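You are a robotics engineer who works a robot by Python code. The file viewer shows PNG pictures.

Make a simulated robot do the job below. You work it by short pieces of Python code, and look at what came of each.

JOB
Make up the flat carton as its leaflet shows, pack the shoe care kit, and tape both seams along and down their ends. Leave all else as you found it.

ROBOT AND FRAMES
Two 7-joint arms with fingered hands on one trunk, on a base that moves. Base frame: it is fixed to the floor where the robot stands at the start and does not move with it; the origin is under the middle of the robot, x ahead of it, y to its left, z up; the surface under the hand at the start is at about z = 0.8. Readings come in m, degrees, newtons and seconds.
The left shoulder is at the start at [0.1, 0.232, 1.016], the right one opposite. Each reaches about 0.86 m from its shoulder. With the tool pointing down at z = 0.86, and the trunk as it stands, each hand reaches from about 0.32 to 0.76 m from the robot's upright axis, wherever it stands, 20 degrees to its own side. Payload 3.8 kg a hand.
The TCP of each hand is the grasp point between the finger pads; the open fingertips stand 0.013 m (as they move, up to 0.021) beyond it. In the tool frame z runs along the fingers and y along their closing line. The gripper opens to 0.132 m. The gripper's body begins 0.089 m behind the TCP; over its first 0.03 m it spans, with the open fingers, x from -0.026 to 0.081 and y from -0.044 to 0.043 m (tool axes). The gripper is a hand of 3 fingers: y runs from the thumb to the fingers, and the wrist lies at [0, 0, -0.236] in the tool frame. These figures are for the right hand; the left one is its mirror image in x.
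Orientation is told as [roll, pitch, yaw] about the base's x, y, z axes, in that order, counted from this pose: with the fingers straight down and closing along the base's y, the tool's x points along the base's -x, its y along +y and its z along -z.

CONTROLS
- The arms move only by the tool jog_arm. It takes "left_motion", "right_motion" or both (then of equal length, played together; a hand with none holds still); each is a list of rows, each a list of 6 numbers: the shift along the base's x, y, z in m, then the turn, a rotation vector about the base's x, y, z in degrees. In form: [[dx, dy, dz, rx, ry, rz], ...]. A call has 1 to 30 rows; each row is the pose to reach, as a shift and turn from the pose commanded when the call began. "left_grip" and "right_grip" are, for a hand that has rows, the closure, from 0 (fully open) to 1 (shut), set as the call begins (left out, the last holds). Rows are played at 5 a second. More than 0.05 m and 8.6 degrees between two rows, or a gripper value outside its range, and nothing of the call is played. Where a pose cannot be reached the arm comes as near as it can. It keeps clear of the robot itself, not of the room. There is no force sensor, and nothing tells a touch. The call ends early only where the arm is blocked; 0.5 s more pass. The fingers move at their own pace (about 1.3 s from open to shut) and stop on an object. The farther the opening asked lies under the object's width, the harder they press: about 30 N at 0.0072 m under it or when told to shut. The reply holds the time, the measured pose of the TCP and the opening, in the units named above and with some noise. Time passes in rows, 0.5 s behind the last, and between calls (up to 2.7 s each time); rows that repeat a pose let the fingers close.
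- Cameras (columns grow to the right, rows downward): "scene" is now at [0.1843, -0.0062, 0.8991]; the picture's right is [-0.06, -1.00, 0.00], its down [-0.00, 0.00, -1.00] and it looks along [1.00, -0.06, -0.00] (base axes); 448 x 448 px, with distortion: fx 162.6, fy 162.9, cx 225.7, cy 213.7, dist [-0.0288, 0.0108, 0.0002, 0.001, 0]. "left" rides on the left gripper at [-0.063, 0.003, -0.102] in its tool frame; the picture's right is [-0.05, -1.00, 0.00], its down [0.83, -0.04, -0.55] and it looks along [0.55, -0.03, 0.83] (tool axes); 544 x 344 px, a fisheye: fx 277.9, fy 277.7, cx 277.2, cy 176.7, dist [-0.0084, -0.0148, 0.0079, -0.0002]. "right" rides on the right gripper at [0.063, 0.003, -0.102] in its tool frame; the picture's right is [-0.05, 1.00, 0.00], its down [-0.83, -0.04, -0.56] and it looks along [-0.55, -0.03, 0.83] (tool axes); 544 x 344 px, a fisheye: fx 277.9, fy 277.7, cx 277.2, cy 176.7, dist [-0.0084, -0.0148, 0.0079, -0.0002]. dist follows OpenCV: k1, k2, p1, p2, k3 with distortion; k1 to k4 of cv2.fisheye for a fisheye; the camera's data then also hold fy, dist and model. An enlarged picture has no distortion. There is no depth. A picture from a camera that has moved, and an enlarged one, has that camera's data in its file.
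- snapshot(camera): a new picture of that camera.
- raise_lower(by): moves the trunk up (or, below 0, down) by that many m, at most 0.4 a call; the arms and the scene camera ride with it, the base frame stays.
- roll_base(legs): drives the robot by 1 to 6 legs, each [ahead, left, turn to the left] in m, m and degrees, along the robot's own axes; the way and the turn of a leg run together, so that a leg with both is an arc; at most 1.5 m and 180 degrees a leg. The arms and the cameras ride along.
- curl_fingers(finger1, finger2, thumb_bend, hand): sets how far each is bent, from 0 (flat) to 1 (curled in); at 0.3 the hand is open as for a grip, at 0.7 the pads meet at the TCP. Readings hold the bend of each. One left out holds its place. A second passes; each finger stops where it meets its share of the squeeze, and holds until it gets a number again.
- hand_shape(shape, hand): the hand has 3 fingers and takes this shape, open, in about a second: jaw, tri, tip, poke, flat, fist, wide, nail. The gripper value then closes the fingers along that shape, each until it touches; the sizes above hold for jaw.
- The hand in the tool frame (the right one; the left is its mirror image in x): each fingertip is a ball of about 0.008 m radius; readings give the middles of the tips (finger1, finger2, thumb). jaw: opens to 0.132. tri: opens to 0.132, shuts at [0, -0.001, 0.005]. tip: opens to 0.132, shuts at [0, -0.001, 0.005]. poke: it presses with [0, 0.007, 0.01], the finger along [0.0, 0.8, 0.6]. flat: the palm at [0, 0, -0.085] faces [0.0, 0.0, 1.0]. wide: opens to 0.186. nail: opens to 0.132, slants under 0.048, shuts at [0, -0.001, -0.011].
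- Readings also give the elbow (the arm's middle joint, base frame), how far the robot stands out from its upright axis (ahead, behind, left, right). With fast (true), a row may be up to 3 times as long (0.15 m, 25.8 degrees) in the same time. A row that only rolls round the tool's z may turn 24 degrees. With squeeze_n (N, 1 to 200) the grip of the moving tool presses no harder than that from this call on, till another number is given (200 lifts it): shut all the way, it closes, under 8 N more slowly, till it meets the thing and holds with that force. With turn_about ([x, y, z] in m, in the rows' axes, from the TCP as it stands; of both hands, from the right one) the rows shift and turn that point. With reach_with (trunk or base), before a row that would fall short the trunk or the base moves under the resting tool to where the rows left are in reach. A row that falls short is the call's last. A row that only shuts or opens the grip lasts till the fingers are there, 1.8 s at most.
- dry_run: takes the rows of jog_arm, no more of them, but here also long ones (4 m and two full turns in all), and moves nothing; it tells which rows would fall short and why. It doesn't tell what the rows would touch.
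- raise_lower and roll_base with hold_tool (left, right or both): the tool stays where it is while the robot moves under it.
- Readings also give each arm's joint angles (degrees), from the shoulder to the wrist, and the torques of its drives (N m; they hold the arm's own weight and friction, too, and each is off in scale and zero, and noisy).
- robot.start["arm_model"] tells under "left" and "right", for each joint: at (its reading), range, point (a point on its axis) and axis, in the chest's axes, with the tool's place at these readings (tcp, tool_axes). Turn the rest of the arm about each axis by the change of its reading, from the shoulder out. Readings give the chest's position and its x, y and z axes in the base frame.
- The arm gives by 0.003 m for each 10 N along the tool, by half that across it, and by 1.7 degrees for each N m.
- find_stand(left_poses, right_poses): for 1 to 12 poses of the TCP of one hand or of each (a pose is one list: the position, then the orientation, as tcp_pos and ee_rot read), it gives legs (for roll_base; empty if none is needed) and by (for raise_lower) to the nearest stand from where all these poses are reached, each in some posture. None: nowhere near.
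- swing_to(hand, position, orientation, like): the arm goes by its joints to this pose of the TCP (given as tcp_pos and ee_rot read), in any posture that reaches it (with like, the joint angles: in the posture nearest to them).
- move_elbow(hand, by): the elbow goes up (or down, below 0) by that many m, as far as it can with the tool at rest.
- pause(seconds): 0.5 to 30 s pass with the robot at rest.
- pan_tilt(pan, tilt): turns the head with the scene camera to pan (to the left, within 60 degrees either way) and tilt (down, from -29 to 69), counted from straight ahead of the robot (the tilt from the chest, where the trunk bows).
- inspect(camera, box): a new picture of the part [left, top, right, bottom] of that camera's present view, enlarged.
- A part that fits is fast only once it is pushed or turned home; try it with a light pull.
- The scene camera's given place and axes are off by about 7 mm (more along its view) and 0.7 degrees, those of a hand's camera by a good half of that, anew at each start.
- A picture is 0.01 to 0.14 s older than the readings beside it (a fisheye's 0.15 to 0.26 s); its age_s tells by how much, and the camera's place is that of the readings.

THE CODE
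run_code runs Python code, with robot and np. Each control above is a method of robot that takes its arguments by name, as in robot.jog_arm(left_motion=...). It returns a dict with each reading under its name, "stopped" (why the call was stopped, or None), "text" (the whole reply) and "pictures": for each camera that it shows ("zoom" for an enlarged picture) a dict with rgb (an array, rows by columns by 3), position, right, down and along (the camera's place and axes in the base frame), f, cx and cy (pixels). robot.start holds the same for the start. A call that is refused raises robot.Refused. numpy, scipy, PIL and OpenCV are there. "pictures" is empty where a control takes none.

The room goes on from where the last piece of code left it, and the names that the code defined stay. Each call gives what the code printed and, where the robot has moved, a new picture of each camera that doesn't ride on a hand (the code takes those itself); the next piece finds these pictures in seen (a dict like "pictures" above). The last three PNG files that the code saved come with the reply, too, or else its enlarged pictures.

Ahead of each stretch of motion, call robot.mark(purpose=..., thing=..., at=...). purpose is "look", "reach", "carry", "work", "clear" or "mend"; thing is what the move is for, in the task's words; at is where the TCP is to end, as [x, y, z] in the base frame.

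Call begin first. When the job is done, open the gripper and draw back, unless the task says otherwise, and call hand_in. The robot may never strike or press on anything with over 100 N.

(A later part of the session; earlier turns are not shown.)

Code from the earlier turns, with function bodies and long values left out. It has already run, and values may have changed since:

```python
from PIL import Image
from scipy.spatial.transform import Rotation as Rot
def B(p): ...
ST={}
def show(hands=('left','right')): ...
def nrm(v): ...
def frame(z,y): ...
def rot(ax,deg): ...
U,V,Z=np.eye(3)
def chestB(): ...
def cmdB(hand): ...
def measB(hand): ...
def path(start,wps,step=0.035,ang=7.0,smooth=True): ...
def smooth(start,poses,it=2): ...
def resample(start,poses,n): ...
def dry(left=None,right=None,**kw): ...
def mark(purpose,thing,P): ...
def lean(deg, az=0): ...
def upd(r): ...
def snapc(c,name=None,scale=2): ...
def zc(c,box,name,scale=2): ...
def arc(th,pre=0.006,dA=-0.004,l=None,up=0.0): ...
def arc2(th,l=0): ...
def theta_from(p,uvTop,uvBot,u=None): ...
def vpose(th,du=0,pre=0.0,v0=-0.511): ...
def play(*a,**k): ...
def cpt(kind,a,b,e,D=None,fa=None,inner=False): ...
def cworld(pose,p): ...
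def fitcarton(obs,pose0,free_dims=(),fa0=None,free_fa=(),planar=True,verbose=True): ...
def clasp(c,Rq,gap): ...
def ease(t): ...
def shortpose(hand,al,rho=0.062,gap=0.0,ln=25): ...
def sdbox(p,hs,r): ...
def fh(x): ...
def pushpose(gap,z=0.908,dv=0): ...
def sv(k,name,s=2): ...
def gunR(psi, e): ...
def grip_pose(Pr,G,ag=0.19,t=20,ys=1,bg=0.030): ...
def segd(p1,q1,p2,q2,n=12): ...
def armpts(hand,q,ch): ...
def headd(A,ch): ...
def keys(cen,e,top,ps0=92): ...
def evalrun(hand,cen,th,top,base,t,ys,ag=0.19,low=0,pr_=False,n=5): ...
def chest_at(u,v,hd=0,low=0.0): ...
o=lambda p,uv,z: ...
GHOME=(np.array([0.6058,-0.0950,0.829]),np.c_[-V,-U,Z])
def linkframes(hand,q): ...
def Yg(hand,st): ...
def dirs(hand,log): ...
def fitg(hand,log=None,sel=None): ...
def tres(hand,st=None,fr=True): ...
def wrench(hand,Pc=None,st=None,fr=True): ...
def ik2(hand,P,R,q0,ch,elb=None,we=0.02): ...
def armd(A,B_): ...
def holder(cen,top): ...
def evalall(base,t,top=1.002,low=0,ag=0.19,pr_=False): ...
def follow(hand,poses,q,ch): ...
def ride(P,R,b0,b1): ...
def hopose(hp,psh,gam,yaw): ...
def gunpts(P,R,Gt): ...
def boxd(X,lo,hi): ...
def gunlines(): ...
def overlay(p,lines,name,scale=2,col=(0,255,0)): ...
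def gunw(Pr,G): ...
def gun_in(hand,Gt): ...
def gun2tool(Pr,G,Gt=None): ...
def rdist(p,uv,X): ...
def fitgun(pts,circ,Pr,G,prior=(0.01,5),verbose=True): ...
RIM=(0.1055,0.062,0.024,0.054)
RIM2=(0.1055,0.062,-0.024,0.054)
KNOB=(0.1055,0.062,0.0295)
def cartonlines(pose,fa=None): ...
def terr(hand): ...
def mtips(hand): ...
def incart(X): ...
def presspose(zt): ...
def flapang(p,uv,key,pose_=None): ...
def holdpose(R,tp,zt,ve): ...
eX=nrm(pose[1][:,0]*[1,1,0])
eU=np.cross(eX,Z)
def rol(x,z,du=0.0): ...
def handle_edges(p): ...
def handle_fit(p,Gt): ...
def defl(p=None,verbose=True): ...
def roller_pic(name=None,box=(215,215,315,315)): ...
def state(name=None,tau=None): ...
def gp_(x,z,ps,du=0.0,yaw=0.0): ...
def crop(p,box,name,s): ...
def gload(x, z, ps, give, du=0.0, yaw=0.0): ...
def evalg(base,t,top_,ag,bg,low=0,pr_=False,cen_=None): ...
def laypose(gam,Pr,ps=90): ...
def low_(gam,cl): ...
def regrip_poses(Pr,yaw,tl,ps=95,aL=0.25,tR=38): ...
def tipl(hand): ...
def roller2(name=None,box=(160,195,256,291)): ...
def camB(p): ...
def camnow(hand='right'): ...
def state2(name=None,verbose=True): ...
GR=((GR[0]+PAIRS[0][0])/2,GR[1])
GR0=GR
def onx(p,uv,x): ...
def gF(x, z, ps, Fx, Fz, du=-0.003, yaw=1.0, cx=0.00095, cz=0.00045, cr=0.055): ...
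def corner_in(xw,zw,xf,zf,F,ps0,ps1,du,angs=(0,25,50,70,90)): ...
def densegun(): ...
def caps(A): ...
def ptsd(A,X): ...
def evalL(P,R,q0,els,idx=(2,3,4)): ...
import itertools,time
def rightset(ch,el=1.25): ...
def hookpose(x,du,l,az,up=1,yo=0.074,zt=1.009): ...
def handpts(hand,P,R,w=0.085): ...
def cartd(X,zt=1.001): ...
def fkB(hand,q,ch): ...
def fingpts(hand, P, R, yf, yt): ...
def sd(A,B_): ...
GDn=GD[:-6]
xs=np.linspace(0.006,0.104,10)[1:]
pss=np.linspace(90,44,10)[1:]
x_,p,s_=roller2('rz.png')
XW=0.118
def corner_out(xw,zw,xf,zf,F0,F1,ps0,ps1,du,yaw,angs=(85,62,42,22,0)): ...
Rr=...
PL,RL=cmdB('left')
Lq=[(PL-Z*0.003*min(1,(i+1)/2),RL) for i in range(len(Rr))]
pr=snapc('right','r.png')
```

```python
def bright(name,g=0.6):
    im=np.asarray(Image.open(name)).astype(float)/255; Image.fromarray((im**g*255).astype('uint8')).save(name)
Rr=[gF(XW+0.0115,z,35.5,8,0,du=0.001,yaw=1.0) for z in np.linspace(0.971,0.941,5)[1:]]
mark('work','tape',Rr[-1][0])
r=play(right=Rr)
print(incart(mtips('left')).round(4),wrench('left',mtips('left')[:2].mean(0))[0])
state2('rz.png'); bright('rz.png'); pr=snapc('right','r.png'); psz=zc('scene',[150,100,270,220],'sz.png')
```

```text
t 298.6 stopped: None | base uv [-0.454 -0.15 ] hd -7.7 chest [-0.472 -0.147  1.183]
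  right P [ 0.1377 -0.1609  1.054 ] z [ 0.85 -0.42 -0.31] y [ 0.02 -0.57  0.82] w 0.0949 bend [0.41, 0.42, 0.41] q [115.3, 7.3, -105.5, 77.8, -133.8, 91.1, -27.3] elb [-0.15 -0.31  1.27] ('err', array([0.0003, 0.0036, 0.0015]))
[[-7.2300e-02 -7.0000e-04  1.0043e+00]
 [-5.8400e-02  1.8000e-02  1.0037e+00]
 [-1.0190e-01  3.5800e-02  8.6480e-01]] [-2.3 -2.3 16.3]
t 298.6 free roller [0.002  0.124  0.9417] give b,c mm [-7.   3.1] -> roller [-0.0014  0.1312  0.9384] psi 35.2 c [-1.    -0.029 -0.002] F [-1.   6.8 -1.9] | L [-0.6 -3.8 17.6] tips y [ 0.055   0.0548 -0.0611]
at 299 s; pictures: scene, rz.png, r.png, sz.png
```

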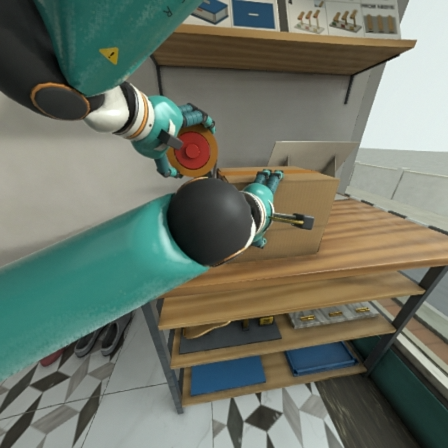

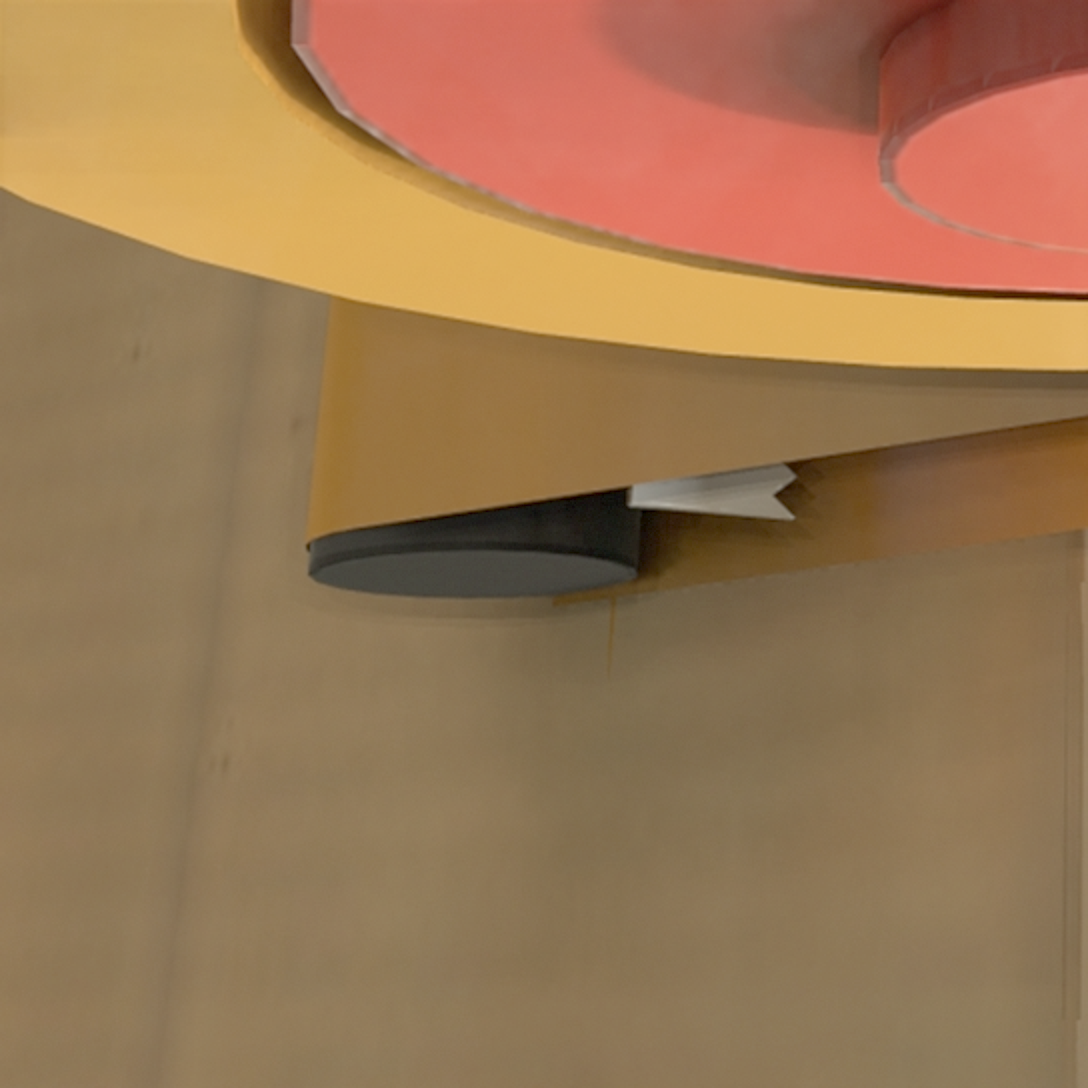

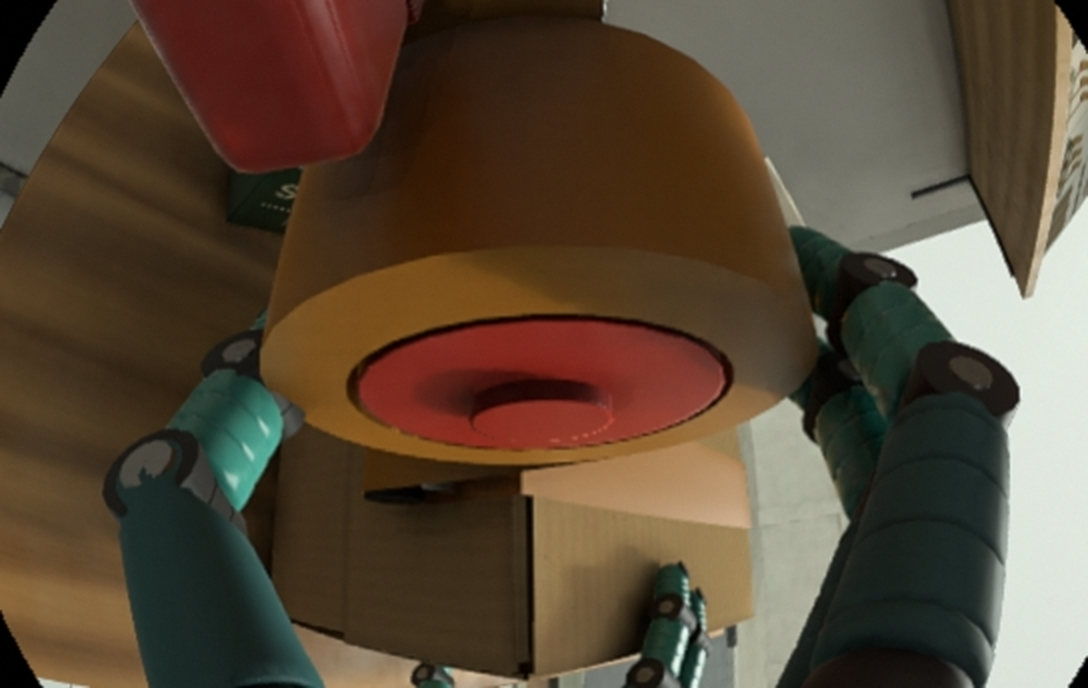

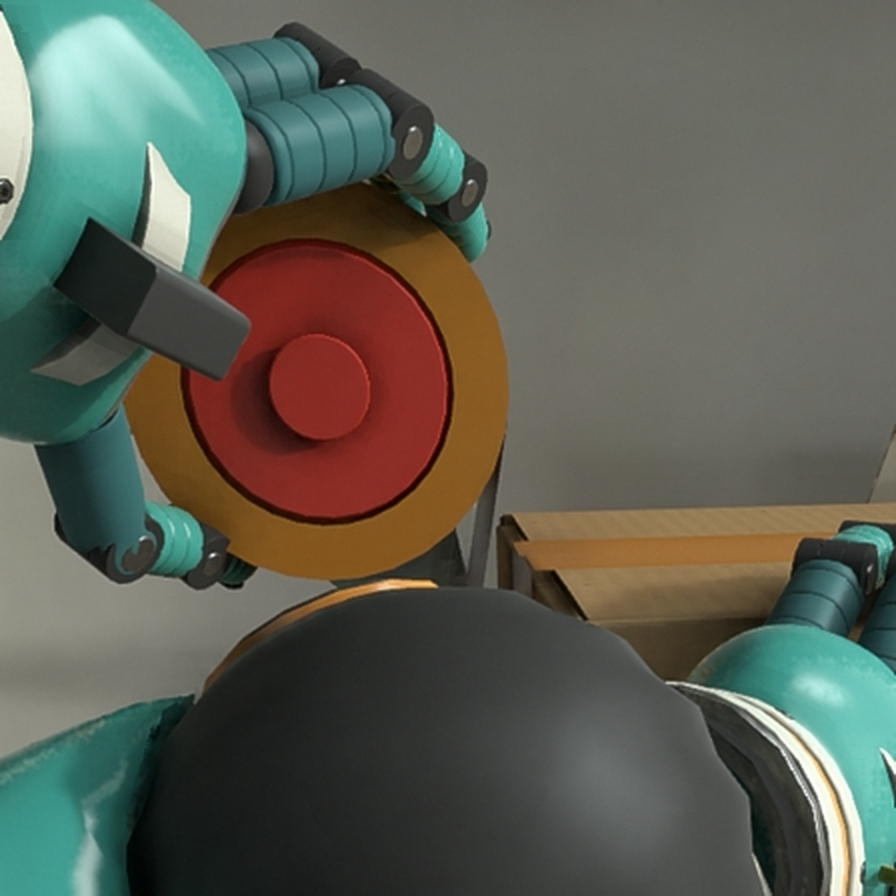

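```python
Rr=[gF(XW+dx,z,p_,7.5,0,du=0.001,yaw=1.0) for dx,z,p_ in((0.0115,0.941,41),(0.0118,0.941,46.5),(0.014,0.942,52),(0.0158,0.943,56))]
mark('work','tape',Rr[-1][0])
r=play(right=Rr)
print(incart(mtips('left')).round(4),wrench('left',mtips('left')[:2].mean(0))[0])
state2('rz.png'); bright('rz.png'); pr=snapc('right','r.png'); psz=zc('scene',[150,100,270,220],'sz.png')
```

```text
t 299.7 stopped: None | base uv [-0.454 -0.15 ] hd -7.7 chest [-0.472 -0.147  1.183]
  right P [ 0.1377 -0.197   1.0658] z [ 0.85 -0.29 -0.45] y [ 0.03 -0.81  0.58] w 0.0944 bend [0.42, 0.42, 0.41] q [113.5, 22.4, -99.2, 91.5, -135.1, 84.6, -15.3] elb [-0.15 -0.39  1.29] ('err', array([-0.0009,  0.005 ,  0.0005]))
[[-7.2500e-02 -9.0000e-04  1.0042e+00]
 [-5.8700e-02  1.7900e-02  1.0036e+00]
 [-1.0210e-01  3.5700e-02  8.6470e-01]] [-0.6 -3.6 16.3]
t 299.7 free roller [4.000e-04 1.281e-01 9.439e-01] give b,c mm [-7.6  2.9] -> roller [-0.0027  0.1368  0.9432] psi 55.2 c [-1.    -0.026 -0.003] F [ 0.3  7.3 -5.2] | L [ 0.4 -4.5 17.4] tips y [ 0.055   0.0548 -0.0611]
at 300 s; pictures: scene, rz.png, r.png, sz.png
```

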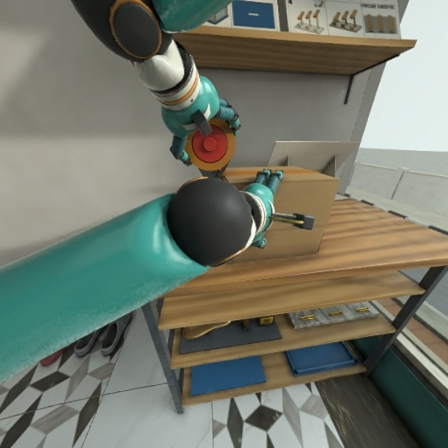

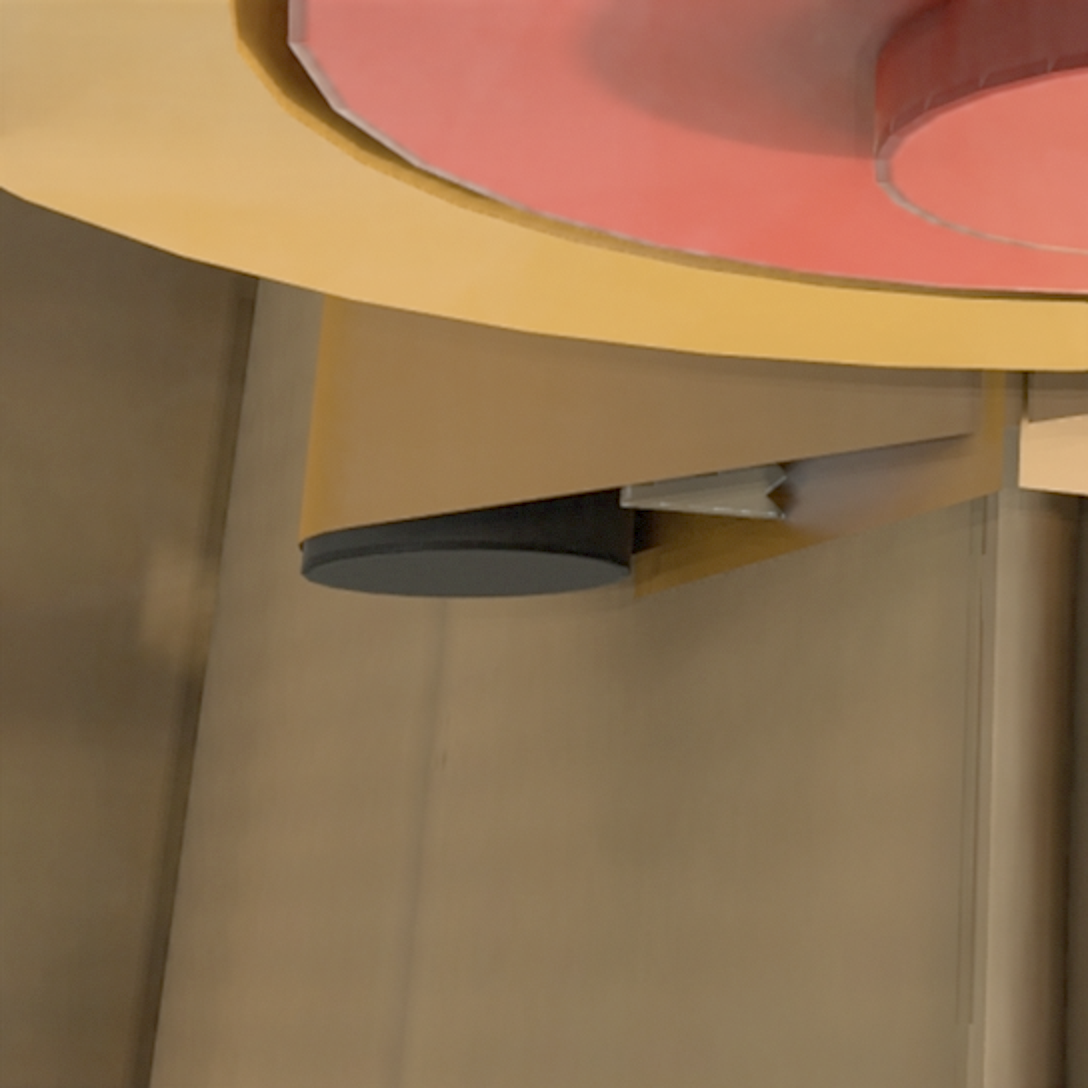

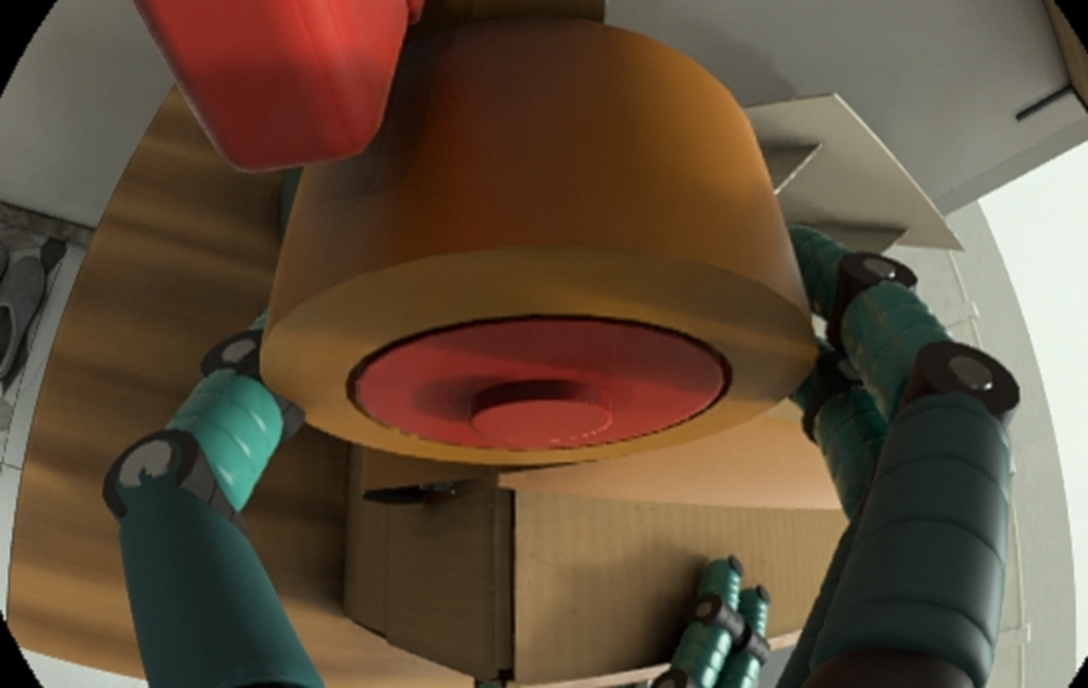

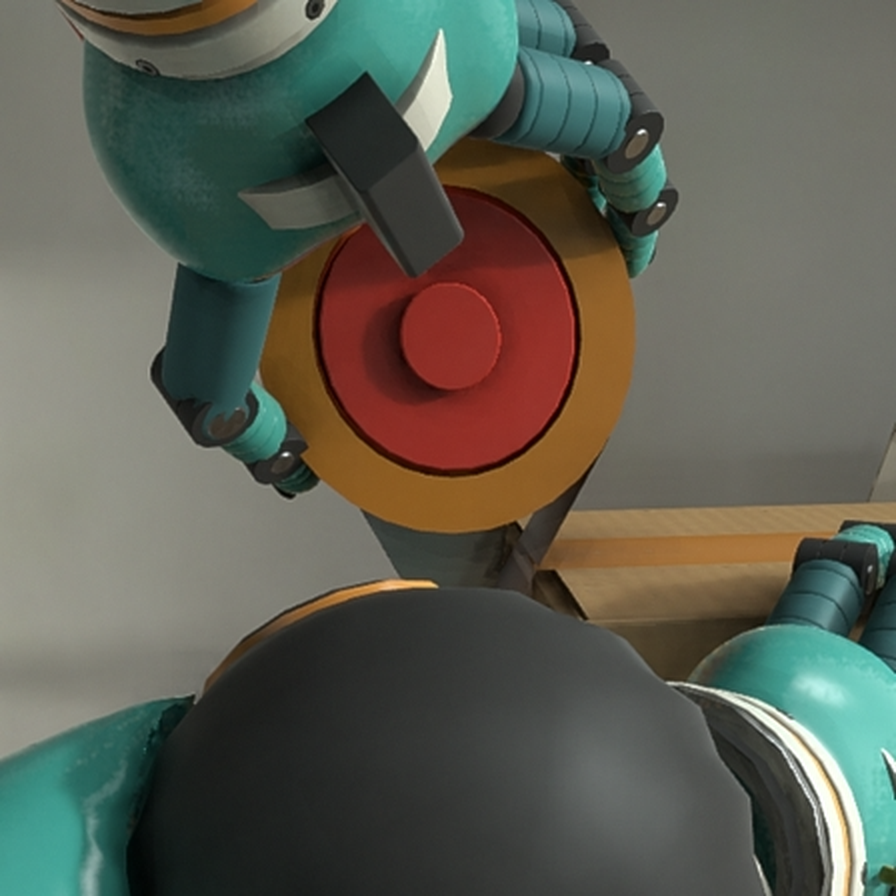

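```python
Rr=[gp_(XW+0.02,0.944,55,0.001,1.0),gp_(XW+0.034,0.95,56,0.001,1.0),gp_(XW+0.048,0.96,58,0.001,1.0)]
mark('clear','tape gun',Rr[-1][0])
r=play(right=Rr)
state2('rz.png'); bright('rz.png'); pr=zc('right',[150,170,330,344],'r.png'); bright('r.png'); psz=zc('scene',[150,100,270,220],'sz.png')
```

```text
t 301.2 stopped: None | base uv [-0.454 -0.15 ] hd -7.7 chest [-0.471 -0.149  1.184]
  right P [ 0.1377 -0.1677  1.0858] z [ 0.85 -0.26 -0.46] y [ 0.02 -0.85  0.52] w 0.0948 bend [0.41, 0.41, 0.41] q [114.8, 19.8, -95.7, 87.7, -132.8, 84.5, -15.6] elb [-0.15 -0.37  1.29] ('err', array([-0.0006, -0.0008,  0.0031]))
t 301.2 free roller [7.000e-04 1.659e-01 9.634e-01] give b,c mm [-5.   3.9] -> roller [-0.0033  0.1716  0.9633] psi 59.0 c [-1.    -0.022 -0.006] F [ 0.8  0.3 -3.4] | L [-0.6 -2.2 18.5] tips y [ 0.0561  0.0551 -0.0598]
at 301 s; pictures: scene, rz.png, r.png, sz.png
```

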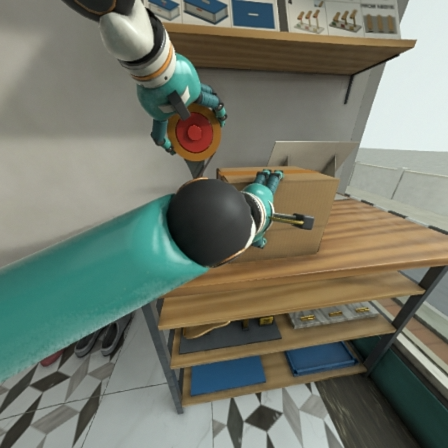

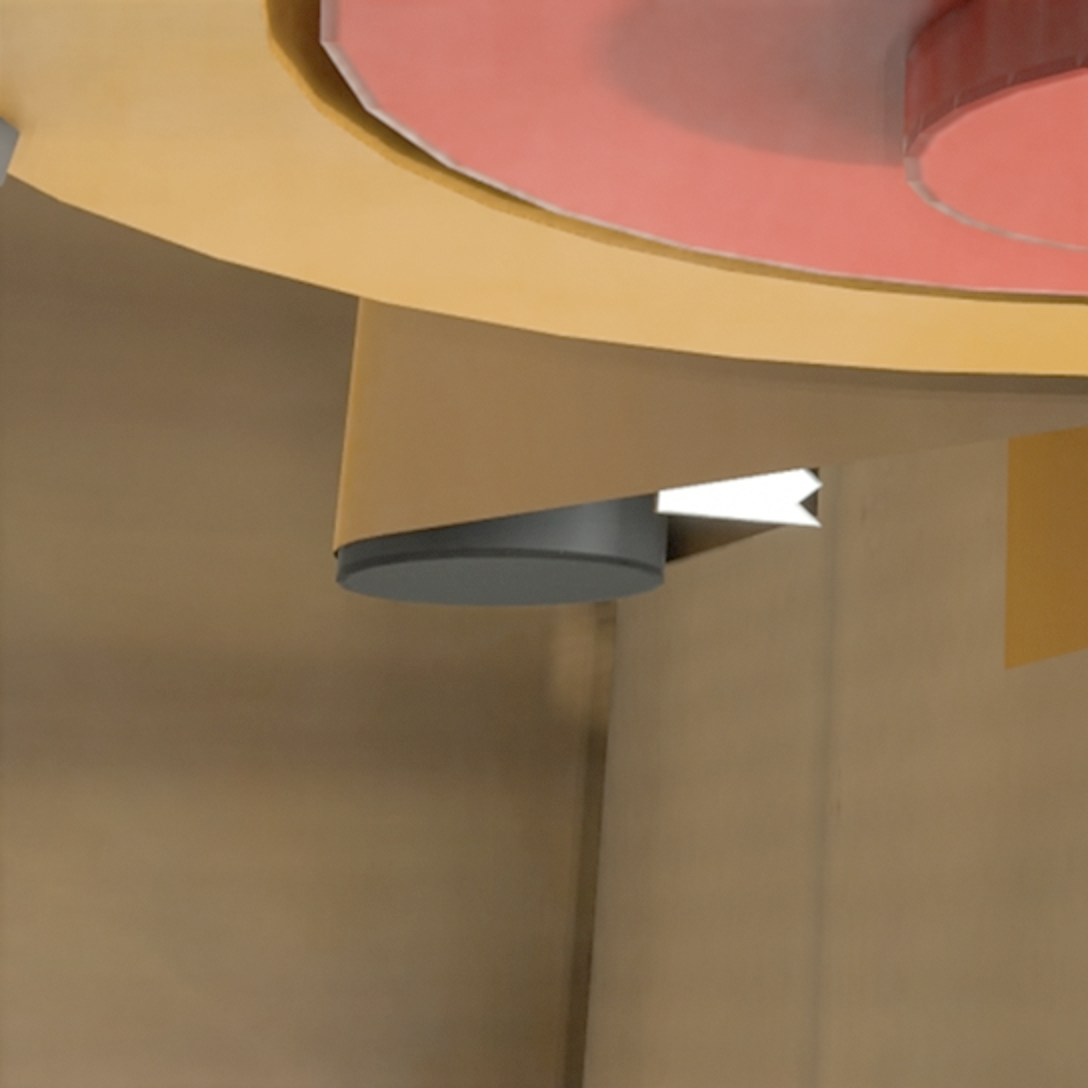

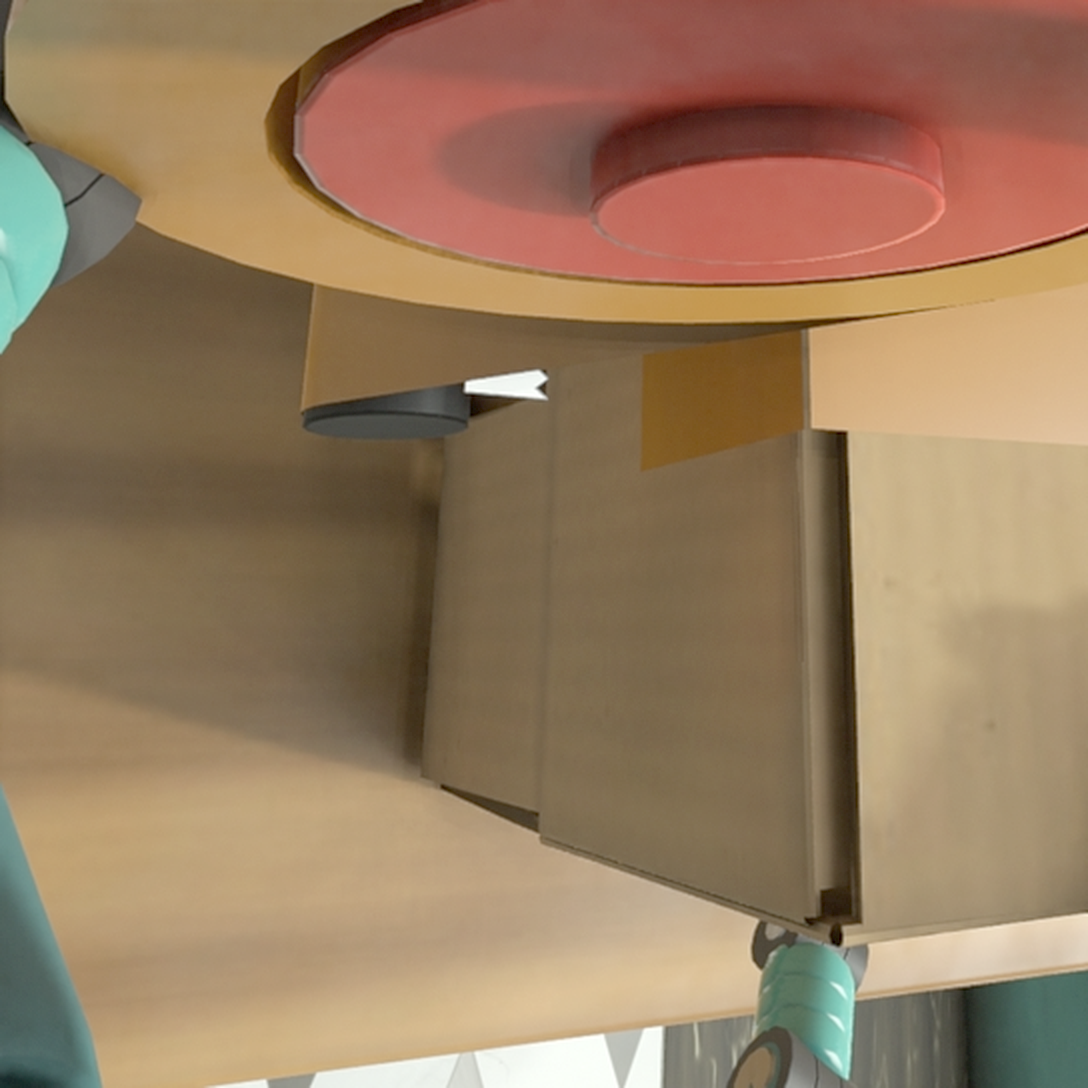

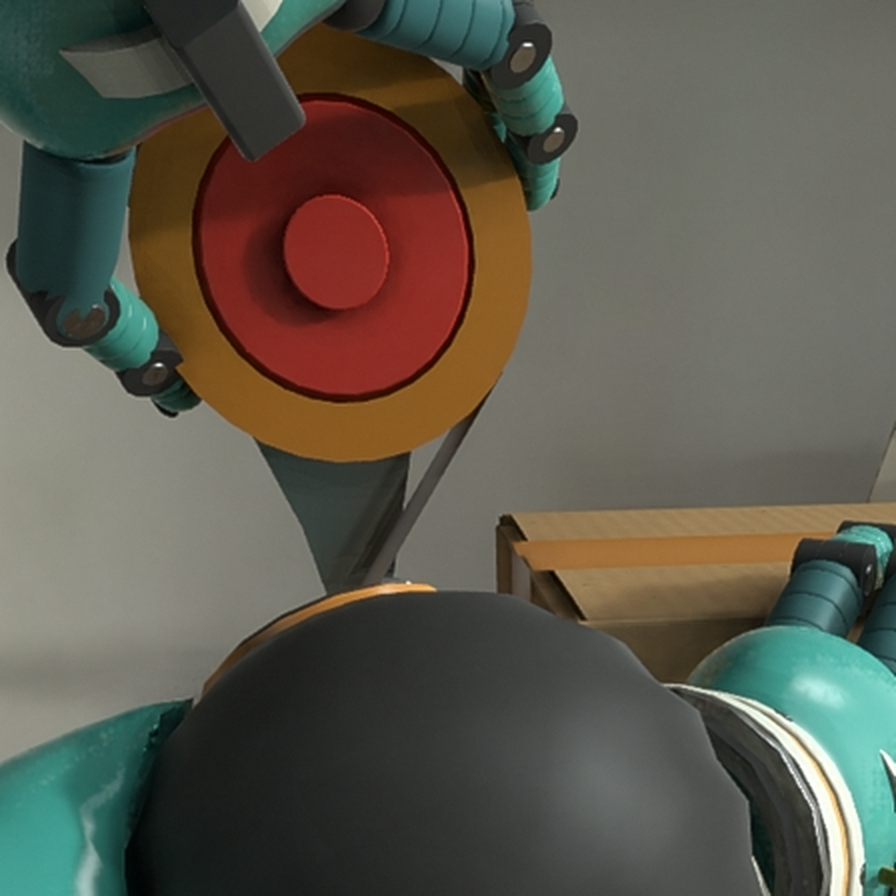

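```python
pz=zc('right',[122,110,422,250],'rz.png')
print(GHOME)
```

```text
(array([ 0.6058, -0.095 ,  0.829 ]), array([[-0., -1.,  0.],
       [-1., -0.,  0.],
       [-0., -0.,  1.]]))
at 301 s; pictures: rz.png
```

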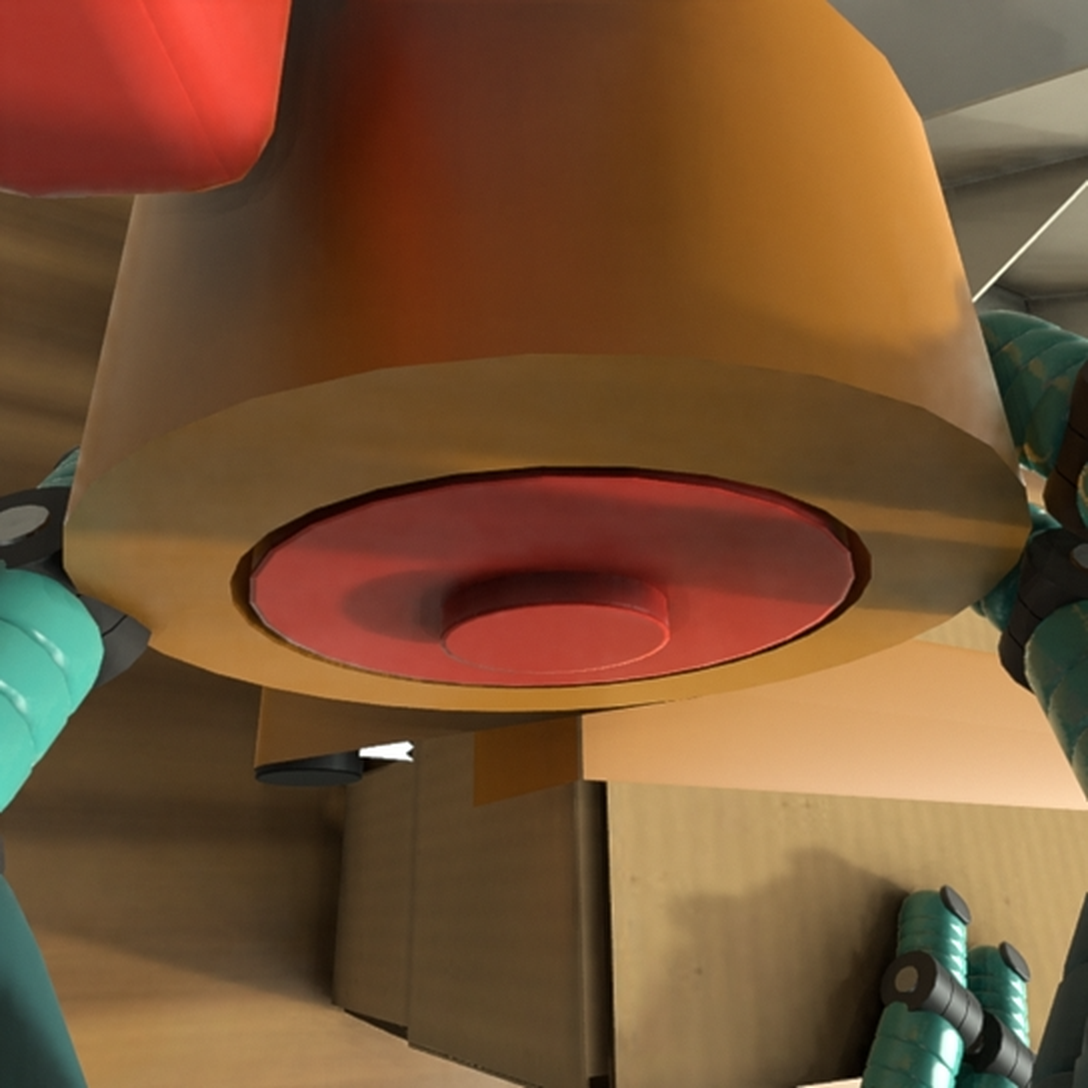

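```python
rim=[(64,550),(110,465),(240,402),(400,368),(580,353),(780,368),(925,410),(1010,465),(1032,520),(990,595),(850,666),(650,703),(440,709),(270,688),(150,648)]
rim2=[(832,8),(885,60),(920,115)]
Pr,G=gun_in('right',GR)
P3,G3=fitgun([(pz,(555,638),KNOB)],[(pz,rim,RIM),(pz,rim2,RIM2),(pz,[(254,773),(308,785),(362,775)],(0,0,0.025,0.012))],Pr,G,prior=(0.005,4))
Pm,Rm=measB('right'); GR=(Rm.T@(P3-Pm),Rm.T@G3); GR0=GR; print(GR); print('tips',((mtips('right')-P3)@G3).round(4))
C0=rol(-0.004,0.0,-0.001); print(C0)
def Gflat(yaw): return rot(Z,yaw)@GHOME[1]
def parkpose(hub,yaw,dz=0.0):
    G=Gflat(yaw); return gun2tool(np.array([hub[0],hub[1],0.831+dz])-G@np.array([0.1055,0.062,0]),G,GR)
def claspR(hand,phi):
    s=1 if hand=='left' else -1
    return rot(eX,phi)@frame(-s*eX,-eU)      # phi 0: camera below (both hands)
for hd,sx in(('left',-1),('right',1)): print(hd,'camera side',(claspR(hd,0)[:,0]*sx).round(2))
t0=time.time()
for S0,low in[((-0.31,-0.30,0),0.06),((-0.31,-0.30,0),0.12),((-0.35,-0.30,0),0.12)]:
    ch=chest_at(*S0,low=low); print(S0,low,armpts('left',np.zeros(7),ch)['sh'].round(3))
    s=ik2('right',*parkpose((0.30,-0.60),0),[90,40,-60,40,-40,70,-150],ch); print(' park',s['q'],s['ep'],s['m'])
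    for hd,sg,q0 in(('left',1,[60,30,-30,70,100,-65,0]),('right',-1,[60,30,-30,70,-80,65,0])):
        for phi in(180,):
            s=ik2(hd,C0+eX*sg*0.134+Z*0.90,claspR(hd,phi),q0,ch,elb=0.95,we=0.005); print(' ',hd,phi,s['q'],s['ep'],s['m'],s['A']['el'].round(2))
            s=ik2(hd,C0+eX*sg*0.134+Z*0.90,claspR(hd,phi+20),s['q'],ch,elb=0.95,we=0.005); print(' ',hd,phi+20,s['q'])
    dk=nrm([0.961,0.275,0])
    for P,l in(((0.344,-0.233,0.86),10),((0.29,-0.25,1.085),20),((0.145,-0.34,1.085),8),((0.145,-0.34,0.865),3)):
        for sg in(1,-1):
            R=frame(lean(l,-10),sg*dk); s=ik2('left',np.array(P),R,[90,20,-50,50,80,-80,-100 if sg<0 else 80],ch); print('  kit',sg,P,s['q'],s['ep'],s['m'])
ch=chestB(); print(time.time()-t0)
```

```text
roller [ 0.1408 -0.1675  0.9629] shift [-0.0041  0.0026 -0.0001] rot [ 0.8  1.6 -0.2] res [1.9 0.  0.  0.1 0.2 0.1 0.  0.1 0.  0.1 0.2 0.3 0.1 0.  0.3 0.3 0.  0.
 0.1 0.2 0.3 0. ]
(array([-0.08603585, -0.06452169,  0.0595059 ]), array([[ 0.84834661, -0.01365708, -0.52926507],
       [ 0.02355078,  0.99965117,  0.01195415],
       [-0.52891719,  0.02260587, -0.84837231]]))
tips [[ 0.115   0.118  -0.0037]
 [ 0.0949  0.1173  0.0088]
 [ 0.1022  0.0023  0.0019]]
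[ 0.14454424 -0.34131036  0.        ]
left camera side [-0. -0. -1.]
right camera side [ 0.  0. -1.]
(-0.31, -0.3, 0) 0.06 [-0.286 -0.057  1.12 ]
 park [ 89.  55. -89.  38. -41.  78.  -8.] 0.0 36
  left 180 [ 32.  34.  -8.  91. 122. -73.  12.] 0.0 42 [-0.15  0.1   0.87]
  left 200 [ 32.  33.  -8.  91. 122. -73.  32.]
  right 180 [  33.   27.   12.   82.  -66.   96. -166.] 0.0 6 [-0.14 -0.67  0.85]
  right 200 [  32.   34.    3.   82.  -58.   89. -150.]
  kit 1 (0.344, -0.233, 0.86) [ 97.  27. -71.  49.  80. -79.  58.] 0.0 36
  kit -1 (0.344, -0.233, 0.86) [  98.   28.  -73.   49.   82.  -78. -121.] 0.0 37
  kit 1 (0.29, -0.25, 1.085) [113.  41. -63.  75.  84. -93.  76.] 0.0001 22
  kit -1 (0.29, -0.25, 1.085) [ 113.   41.  -64.   75.   84.  -93. -104.] 0.0 22
  kit 1 (0.145, -0.34, 1.085) [130.  37. -81.  87. 110. -88.  94.] 0.0 27
  kit -1 (0.145, -0.34, 1.085) [130.  37. -81.  87. 110. -89. -86.] 0.0 26
  kit 1 (0.145, -0.34, 0.865) [105.  30. -83.  90.  90. -80.  99.] 0.0 35
  kit -1 (0.145, -0.34, 0.865) [105.  30. -83.  90.  90. -80. -82.] 0.0 35
(-0.31, -0.3, 0) 0.12 [-0.263 -0.057  1.057]
 park [103.  69. -90.  57. -43.  76.   1.] 0.0 39
  left 180 [ 38.  43.  -6. 104. 126. -66.  21.] 0.0 38 [-0.13  0.13  0.82]
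  left 200 [ 38.  43.  -7. 104. 127. -65.  40.]
  right 180 [  38.   33.   15.   96.  -61.   90. -155.] 0.0 17 [-0.13 -0.7   0.8 ]
  right 200 [  36.   43.    5.   96.  -51.   81. -142.]
  kit 1 (0.344, -0.233, 0.86) [109.  37. -69.  62.  82. -86.  65.] 0.0 29
  kit -1 (0.344, -0.233, 0.86) [ 110.   37.  -71.   62.   83.  -85. -115.] 0.0 30
  kit 1 (0.29, -0.25, 1.085) [136.  47. -78.  75.  98. -90.  76.] 0.0 25
  kit -1 (0.29, -0.25, 1.085) [ 136.   47.  -79.   75.   99.  -90. -104.] 0.0 25
  kit 1 (0.145, -0.34, 1.085) [144.  39. -79.  85. 115. -95.  95.] 0.0 20
  kit -1 (0.145, -0.34, 1.085) [144.  39. -78.  85. 115. -95. -85.] 0.0 20
  kit 1 (0.145, -0.34, 0.865) [121.  36. -83.  96.  97. -82. 103.] 0.0 33
  kit -1 (0.145, -0.34, 0.865) [120.  35. -82.  96.  97. -83. -77.] 0.0 32
(-0.35, -0.3, 0) 0.12 [-0.303 -0.057  1.057]
 park [104.  56. -90.  33. -41.  85.  -7.] 0.0 30
  left 180 [ 44.  40.  -7.  95. 125. -69.  19.] 0.0 39 [-0.14  0.11  0.83]
  left 200 [ 44.  40.  -7.  95. 125. -69.  39.]
  right 180 [  44.   33.   13.   86.  -62.   92. -158.] 0.0 14 [-0.14 -0.69  0.81]
  right 200 [  43.   42.    3.   86.  -52.   84. -143.]
  kit 1 (0.344, -0.233, 0.86) [113.  29. -73.  42.  86. -83.  54.] 0.0 32
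  kit -1 (0.344, -0.233, 0.86) [ 113.   29.  -74.   42.   86.  -83. -126.] 0.0 32
  kit 1 (0.29, -0.25, 1.085) [128.  40. -63.  62.  85. -98.  68.] 0.0 17
  kit -1 (0.29, -0.25, 1.085) [ 135.   42.  -78.   62.   96.  -91. -112.] 0.0001 24
  kit 1 (0.145, -0.34, 1.085) [143.  37. -81.  75. 113. -96.  87.] 0.0 19
  kit -1 (0.145, -0.34, 1.085) [143.  37. -81.  75. 113. -96. -93.] 0.0 19
  kit 1 (0.145, -0.34, 0.865) [120.  34. -83.  87.  97. -83.  95.] 0.0 32
  kit -1 (0.145, -0.34, 0.865) [120.  34. -83.  87.  97. -83. -85.] 0.0 32
5.594829082489014
at 301 s; pictures: none, as the robot has not moved
```

```python
def baseB():
    x,y,hh=ST['robot x, y, heading']; b=B([x,y,0]); return (b[0],b[1],hh-7.4)
def ride(pose,frm,to,dz=0.0):
    # pose given with the base at `frm` -> the same pose relative to the robot with the base at `to`
    Rr_=rot(Z,to[2]-frm[2]); return (np.array([to[0],to[1],dz])+Rr_@(pose[0]-np.array([frm[0],frm[1],0])),Rr_@pose[1])
S0=(-0.31,-0.30,0.0); now=baseB(); ch=chestB()
Rt=ride(parkpose((0.29,-0.60),0,0.25),S0,now); Lt=ride((C0+eX*0.21+Z*1.01,claspR('left',270)),S0,now)
print(Rt[0],Lt[0])
PR,RR=cmdB('right'); PL,RL=cmdB('left')
mid=gp_(0.10,1.10,80,-0.01,0)
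Rp=path((PR,RR),[(PR+Z*0.07+eX*0.005,RR,0.035),(mid[0],mid[1],0.04),(gp_(-0.03,1.12,115,-0.03,0)[0],Rot.from_matrix([gp_(0,1,115)[1],Rt[1]]).mean(weights=[2,1]).as_matrix(),0.045),(Rt[0],Rt[1],0.045)],ang=8)
Rp=smooth((PR,RR),Rp,2)
La=(PL+Z*0.028-eU*0.012,RL); Lb=(PL+Z*0.03-eU*0.05+eX*0.06,RL); Lc_=(np.array([-0.03,-0.13,0.98]),ride((C0,claspR('left',90)),S0,now)[1])
Lp=path((PL,RL),[(La[0],La[1],0.02),(Lb[0],Lb[1],0.04),(Lc_[0],Rot.from_matrix([RL,Lc_[1]]).mean(weights=[1,1]).as_matrix(),0.04),(Lt[0],Lc_[1],0.04)],ang=8)
Lp=smooth((PL,RL),Lp,1)
print(len(Rp),len(Lp))
n=max(len(Lp),len(Rp)); Lp=resample((PL,RL),Lp,n) if len(Lp)<n else Lp; Rp=resample((PR,RR),Rp,n) if len(Rp)<n else Rp
dry(left=Lp,right=Rp)
qL=ST['left_joint angles']; qR=ST['right_joint angles']
for a_,b_ in zip(Lp,Rp):
    sL=ik2('left',*a_,qL,ch,elb=0.95,we=0.005); sR=ik2('right',*b_,qR,ch,elb=1.3,we=0.005); qL,qR=sL['q'],sR['q']
    gp=b_[0]+b_[1]@GR[0]+GDn@(b_[1]@GR[1]).T; F=fingpts('left',*a_,0.075,0.075)
    print(a_[0].round(2),qL,qR,'arm %.2f'%armd(sL['A'],sR['A']),'gun-L %.2f'%sd(F,np.c_[gp,0*gp[:,0]]),'gun-cart %.3f'%cartd(gp),'L-cart %.3f'%min(cartd(f[None,:3],1.0)-f[3] for f in F),'gun min u %.2f max z %.2f'%(gp[:,0].min(),gp[:,2].max()),'head %.2f %.2f'%(headd(sL['A'],ch),headd(sR['A'],ch)))
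```

```text
[ 0.10068896 -0.52788398  1.08671868] [ 0.01714644 -0.04316083  1.01      ]
26 14
every row is in reach
left fingertips at the last pose, as now bent (base frame): [[0.339, 0.144, 1.085], [0.363, 0.145, 1.085], [0.351, 0.142, 0.939]]
right fingertips at the last pose, as now bent (base frame): [[0.44, -0.332, 1.08], [0.441, -0.312, 1.093], [0.556, -0.322, 1.086]]
[ 0.06 -0.31  0.93] [ 45.  18. -53. 105. -10. -59.  54.] [ 123.   19. -103.   87. -124.   79.  -14.] arm 0.12 gun-L 0.11 gun-cart 0.035 L-cart -0.007 gun min u 0.11 max z 1.26 head 0.05 0.11
[ 0.05 -0.31  0.94] [ 46.  18. -54. 107.  -9. -61.  55.] [ 125.   20. -102.   86. -122.   79.  -15.] arm 0.13 gun-L 0.12 gun-cart 0.036 L-cart 0.001 gun min u 0.11 max z 1.28 head 0.05 0.11
[ 0.05 -0.31  0.95] [ 46.  19. -54. 109.  -9. -62.  55.] [ 126.   23. -100.   88. -121.   79.  -17.] arm 0.15 gun-L 0.12 gun-cart 0.038 L-cart 0.006 gun min u 0.11 max z 1.31 head 0.05 0.11
[ 0.04 -0.3   0.95] [ 45.  20. -54. 111.  -9. -64.  55.] [ 125.   29.  -97.   92. -122.   79.  -16.] arm 0.15 gun-L 0.10 gun-cart 0.042 L-cart 0.011 gun min u 0.11 max z 1.33 head 0.04 0.11
[ 0.03 -0.29  0.95] [ 44.  22. -54. 115.  -9. -65.  54.] [ 123.   36.  -94.   96. -123.   78.  -16.] arm 0.16 gun-L 0.09 gun-cart 0.051 L-cart 0.013 gun min u 0.11 max z 1.36 head 0.04 0.11
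[ 0.02 -0.28  0.95] [ 43.  24. -54. 118.  -9. -65.  54.] [ 121.   43.  -90.  100. -123.   77.  -15.] arm 0.18 gun-L 0.08 gun-cart 0.067 L-cart 0.015 gun min u 0.11 max z 1.38 head 0.03 0.11
[ 0.01 -0.26  0.96] [ 41.  27. -54. 122.  -8. -65.  54.] [ 119.   49.  -86.  103. -122.   75.  -15.] arm 0.20 gun-L 0.08 gun-cart 0.080 L-cart 0.018 gun min u 0.11 max z 1.39 head 0.03 0.11
[ 0.01 -0.25  0.96] [ 39.  30. -53. 125.  -7. -62.  53.] [ 116.   53.  -83.  104. -120.   74.  -14.] arm 0.21 gun-L 0.08 gun-cart 0.087 L-cart 0.024 gun min u 0.10 max z 1.40 head 0.03 0.11
[ 0.   -0.23  0.96] [ 36.  33. -51. 127.  -4. -58.  51.] [ 114.   57.  -80.  104. -117.   72.  -13.] arm 0.21 gun-L 0.09 gun-cart 0.090 L-cart 0.030 gun min u 0.10 max z 1.40 head 0.03 0.11
[-0.   -0.22  0.96] [ 33.  36. -47. 129.  -0. -53.  47.] [ 111.   61.  -78.  104. -114.   70.  -12.] arm 0.22 gun-L 0.10 gun-cart 0.093 L-cart 0.035 gun min u 0.09 max z 1.40 head 0.04 0.11
[-0.01 -0.21  0.96] [ 30.  39. -44. 130.   6. -47.  42.] [ 109.   65.  -76.  104. -110.   68.  -11.] arm 0.24 gun-L 0.12 gun-cart 0.098 L-cart 0.041 gun min u 0.09 max z 1.39 head 0.05 0.11
[-0.01 -0.19  0.97] [ 26.  41. -40. 131.  13. -41.  36.] [ 107.   68.  -75.  103. -106.   66.  -11.] arm 0.26 gun-L 0.14 gun-cart 0.102 L-cart 0.049 gun min u 0.08 max z 1.39 head 0.07 0.11
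[-0.01 -0.18  0.97] [ 24.  44. -36. 131.  21. -36.  28.] [ 105.   72.  -73.  101. -101.   63.  -11.] arm 0.28 gun-L 0.16 gun-cart 0.108 L-cart 0.058 gun min u 0.08 max z 1.38 head 0.09 0.11
[-0.02 -0.17  0.97] [ 21.  46. -33. 130.  32. -31.  18.] [103.  75. -73.  99. -95.  61. -12.] arm 0.30 gun-L 0.19 gun-cart 0.114 L-cart 0.070 gun min u 0.07 max z 1.37 head 0.11 0.11
[-0.02 -0.15  0.98] [ 19.  48. -30. 129.  47. -27.   6.] [102.  76. -73.  96. -90.  61. -12.] arm 0.32 gun-L 0.21 gun-cart 0.117 L-cart 0.082 gun min u 0.07 max z 1.35 head 0.12 0.11
[-0.02 -0.14  0.98] [ 17.  49. -26. 127.  65. -26. -12.] [102.  76. -73.  93. -85.  62. -11.] arm 0.33 gun-L 0.23 gun-cart 0.115 L-cart 0.093 gun min u 0.07 max z 1.33 head 0.12 0.11
[-0.02 -0.13  0.98] [ 14.  47. -20. 125.  81. -30. -29.] [102.  75. -74.  89. -81.  65. -10.] arm 0.34 gun-L 0.25 gun-cart 0.106 L-cart 0.103 gun min u 0.06 max z 1.31 head 0.12 0.11
[-0.02 -0.12  0.98] [ 13.  44. -15. 122.  93. -36. -41.] [103.  73. -76.  85. -77.  67.  -8.] arm 0.35 gun-L 0.26 gun-cart 0.097 L-cart 0.111 gun min u 0.06 max z 1.29 head 0.12 0.11
[-0.02 -0.11  0.99] [ 13.  42. -11. 118. 101. -43. -49.] [103.  72. -78.  80. -72.  70.  -7.] arm 0.35 gun-L 0.27 gun-cart 0.089 L-cart 0.119 gun min u 0.05 max z 1.27 head 0.12 0.11
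[-0.01 -0.1   0.99] [ 14.  39.  -7. 114. 106. -50. -55.] [104.  70. -80.  75. -67.  72.  -6.] arm 0.36 gun-L 0.28 gun-cart 0.082 L-cart 0.127 gun min u 0.05 max z 1.24 head 0.12 0.11
[-0.01 -0.09  0.99] [ 16.  37.  -4. 110. 109. -58. -59.] [104.  68. -83.  69. -62.  75.  -5.] arm 0.37 gun-L 0.30 gun-cart 0.075 L-cart 0.135 gun min u 0.05 max z 1.22 head 0.12 0.11
[-0.   -0.08  1.  ] [ 18.  34.  -1. 105. 111. -65. -62.] [105.  66. -86.  63. -57.  77.  -4.] arm 0.38 gun-L 0.32 gun-cart 0.069 L-cart 0.140 gun min u 0.05 max z 1.19 head 0.12 0.11
[ 0.   -0.07  1.  ] [ 20.  33.   1. 100. 114. -71. -64.] [105.  64. -90.  57. -51.  80.  -4.] arm 0.38 gun-L 0.33 gun-cart 0.064 L-cart 0.146 gun min u 0.05 max z 1.17 head 0.12 0.11
[ 0.01 -0.06  1.  ] [ 23.  33.   2.  96. 117. -76. -67.] [105.  61. -93.  49. -45.  84.  -4.] arm 0.38 gun-L 0.35 gun-cart 0.059 L-cart 0.151 gun min u 0.05 max z 1.15 head 0.12 0.11
[ 0.01 -0.05  1.01] [ 25.  34.   2.  90. 120. -81. -70.] [104.  57. -97.  40. -39.  89.  -4.] arm 0.38 gun-L 0.37 gun-cart 0.055 L-cart 0.157 gun min u 0.05 max z 1.12 head 0.12 0.11
[ 0.02 -0.04  1.01] [ 28.  35.   1.  85. 123. -85. -73.] [ 102.   52. -100.   28.  -33.   95.   -4.] arm 0.38 gun-L 0.39 gun-cart 0.049 L-cart 0.164 gun min u 0.05 max z 1.11 head 0.12 0.11
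at 301 s; pictures: scene
```

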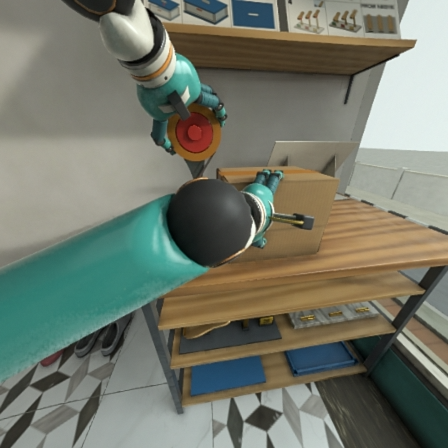

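```python
Lp=[(P+Z*0.006*(i<6),R) for i,(P,R) in enumerate(Lp)]
mark('carry','tape gun',Rp[-1][0])
r=play(left=Lp,right=Rp,lg=0.3)
pl=snapc('left','l.png'); pr=snapc('right','r.png'); ps_=snapc('scene','s.png')
```

```text
t 307.0 stopped: None | base uv [-0.454 -0.15 ] hd -7.7 chest [-0.47  -0.148  1.182]
  left P [ 0.0174 -0.0441  1.0109] z [-0.12 -0.99  0.  ] y [-0.01  0.    1.  ] w 0.1296 bend [0.3, 0.31, 0.31] q [57.8, 72.1, -72.4, 86.8, 7.5, 64.0, 61.8] elb [-0.19  0.33  1.14] ('err', array([ 0.0002, -0.0009,  0.0009]))
  right P [ 0.0997 -0.529   1.0908] z [ 0.06  0.52 -0.85] y [-0.99  0.13  0.01] w 0.0957 bend [0.4, 0.4, 0.41] q [95.6, 53.6, -72.8, 31.7, -55.6, 98.3, 3.2] elb [-0.2  -0.57  1.25] ('err', array([-0.001 , -0.0012,  0.0041]))
at 307 s; pictures: scene, l.png, r.png, s.png
```

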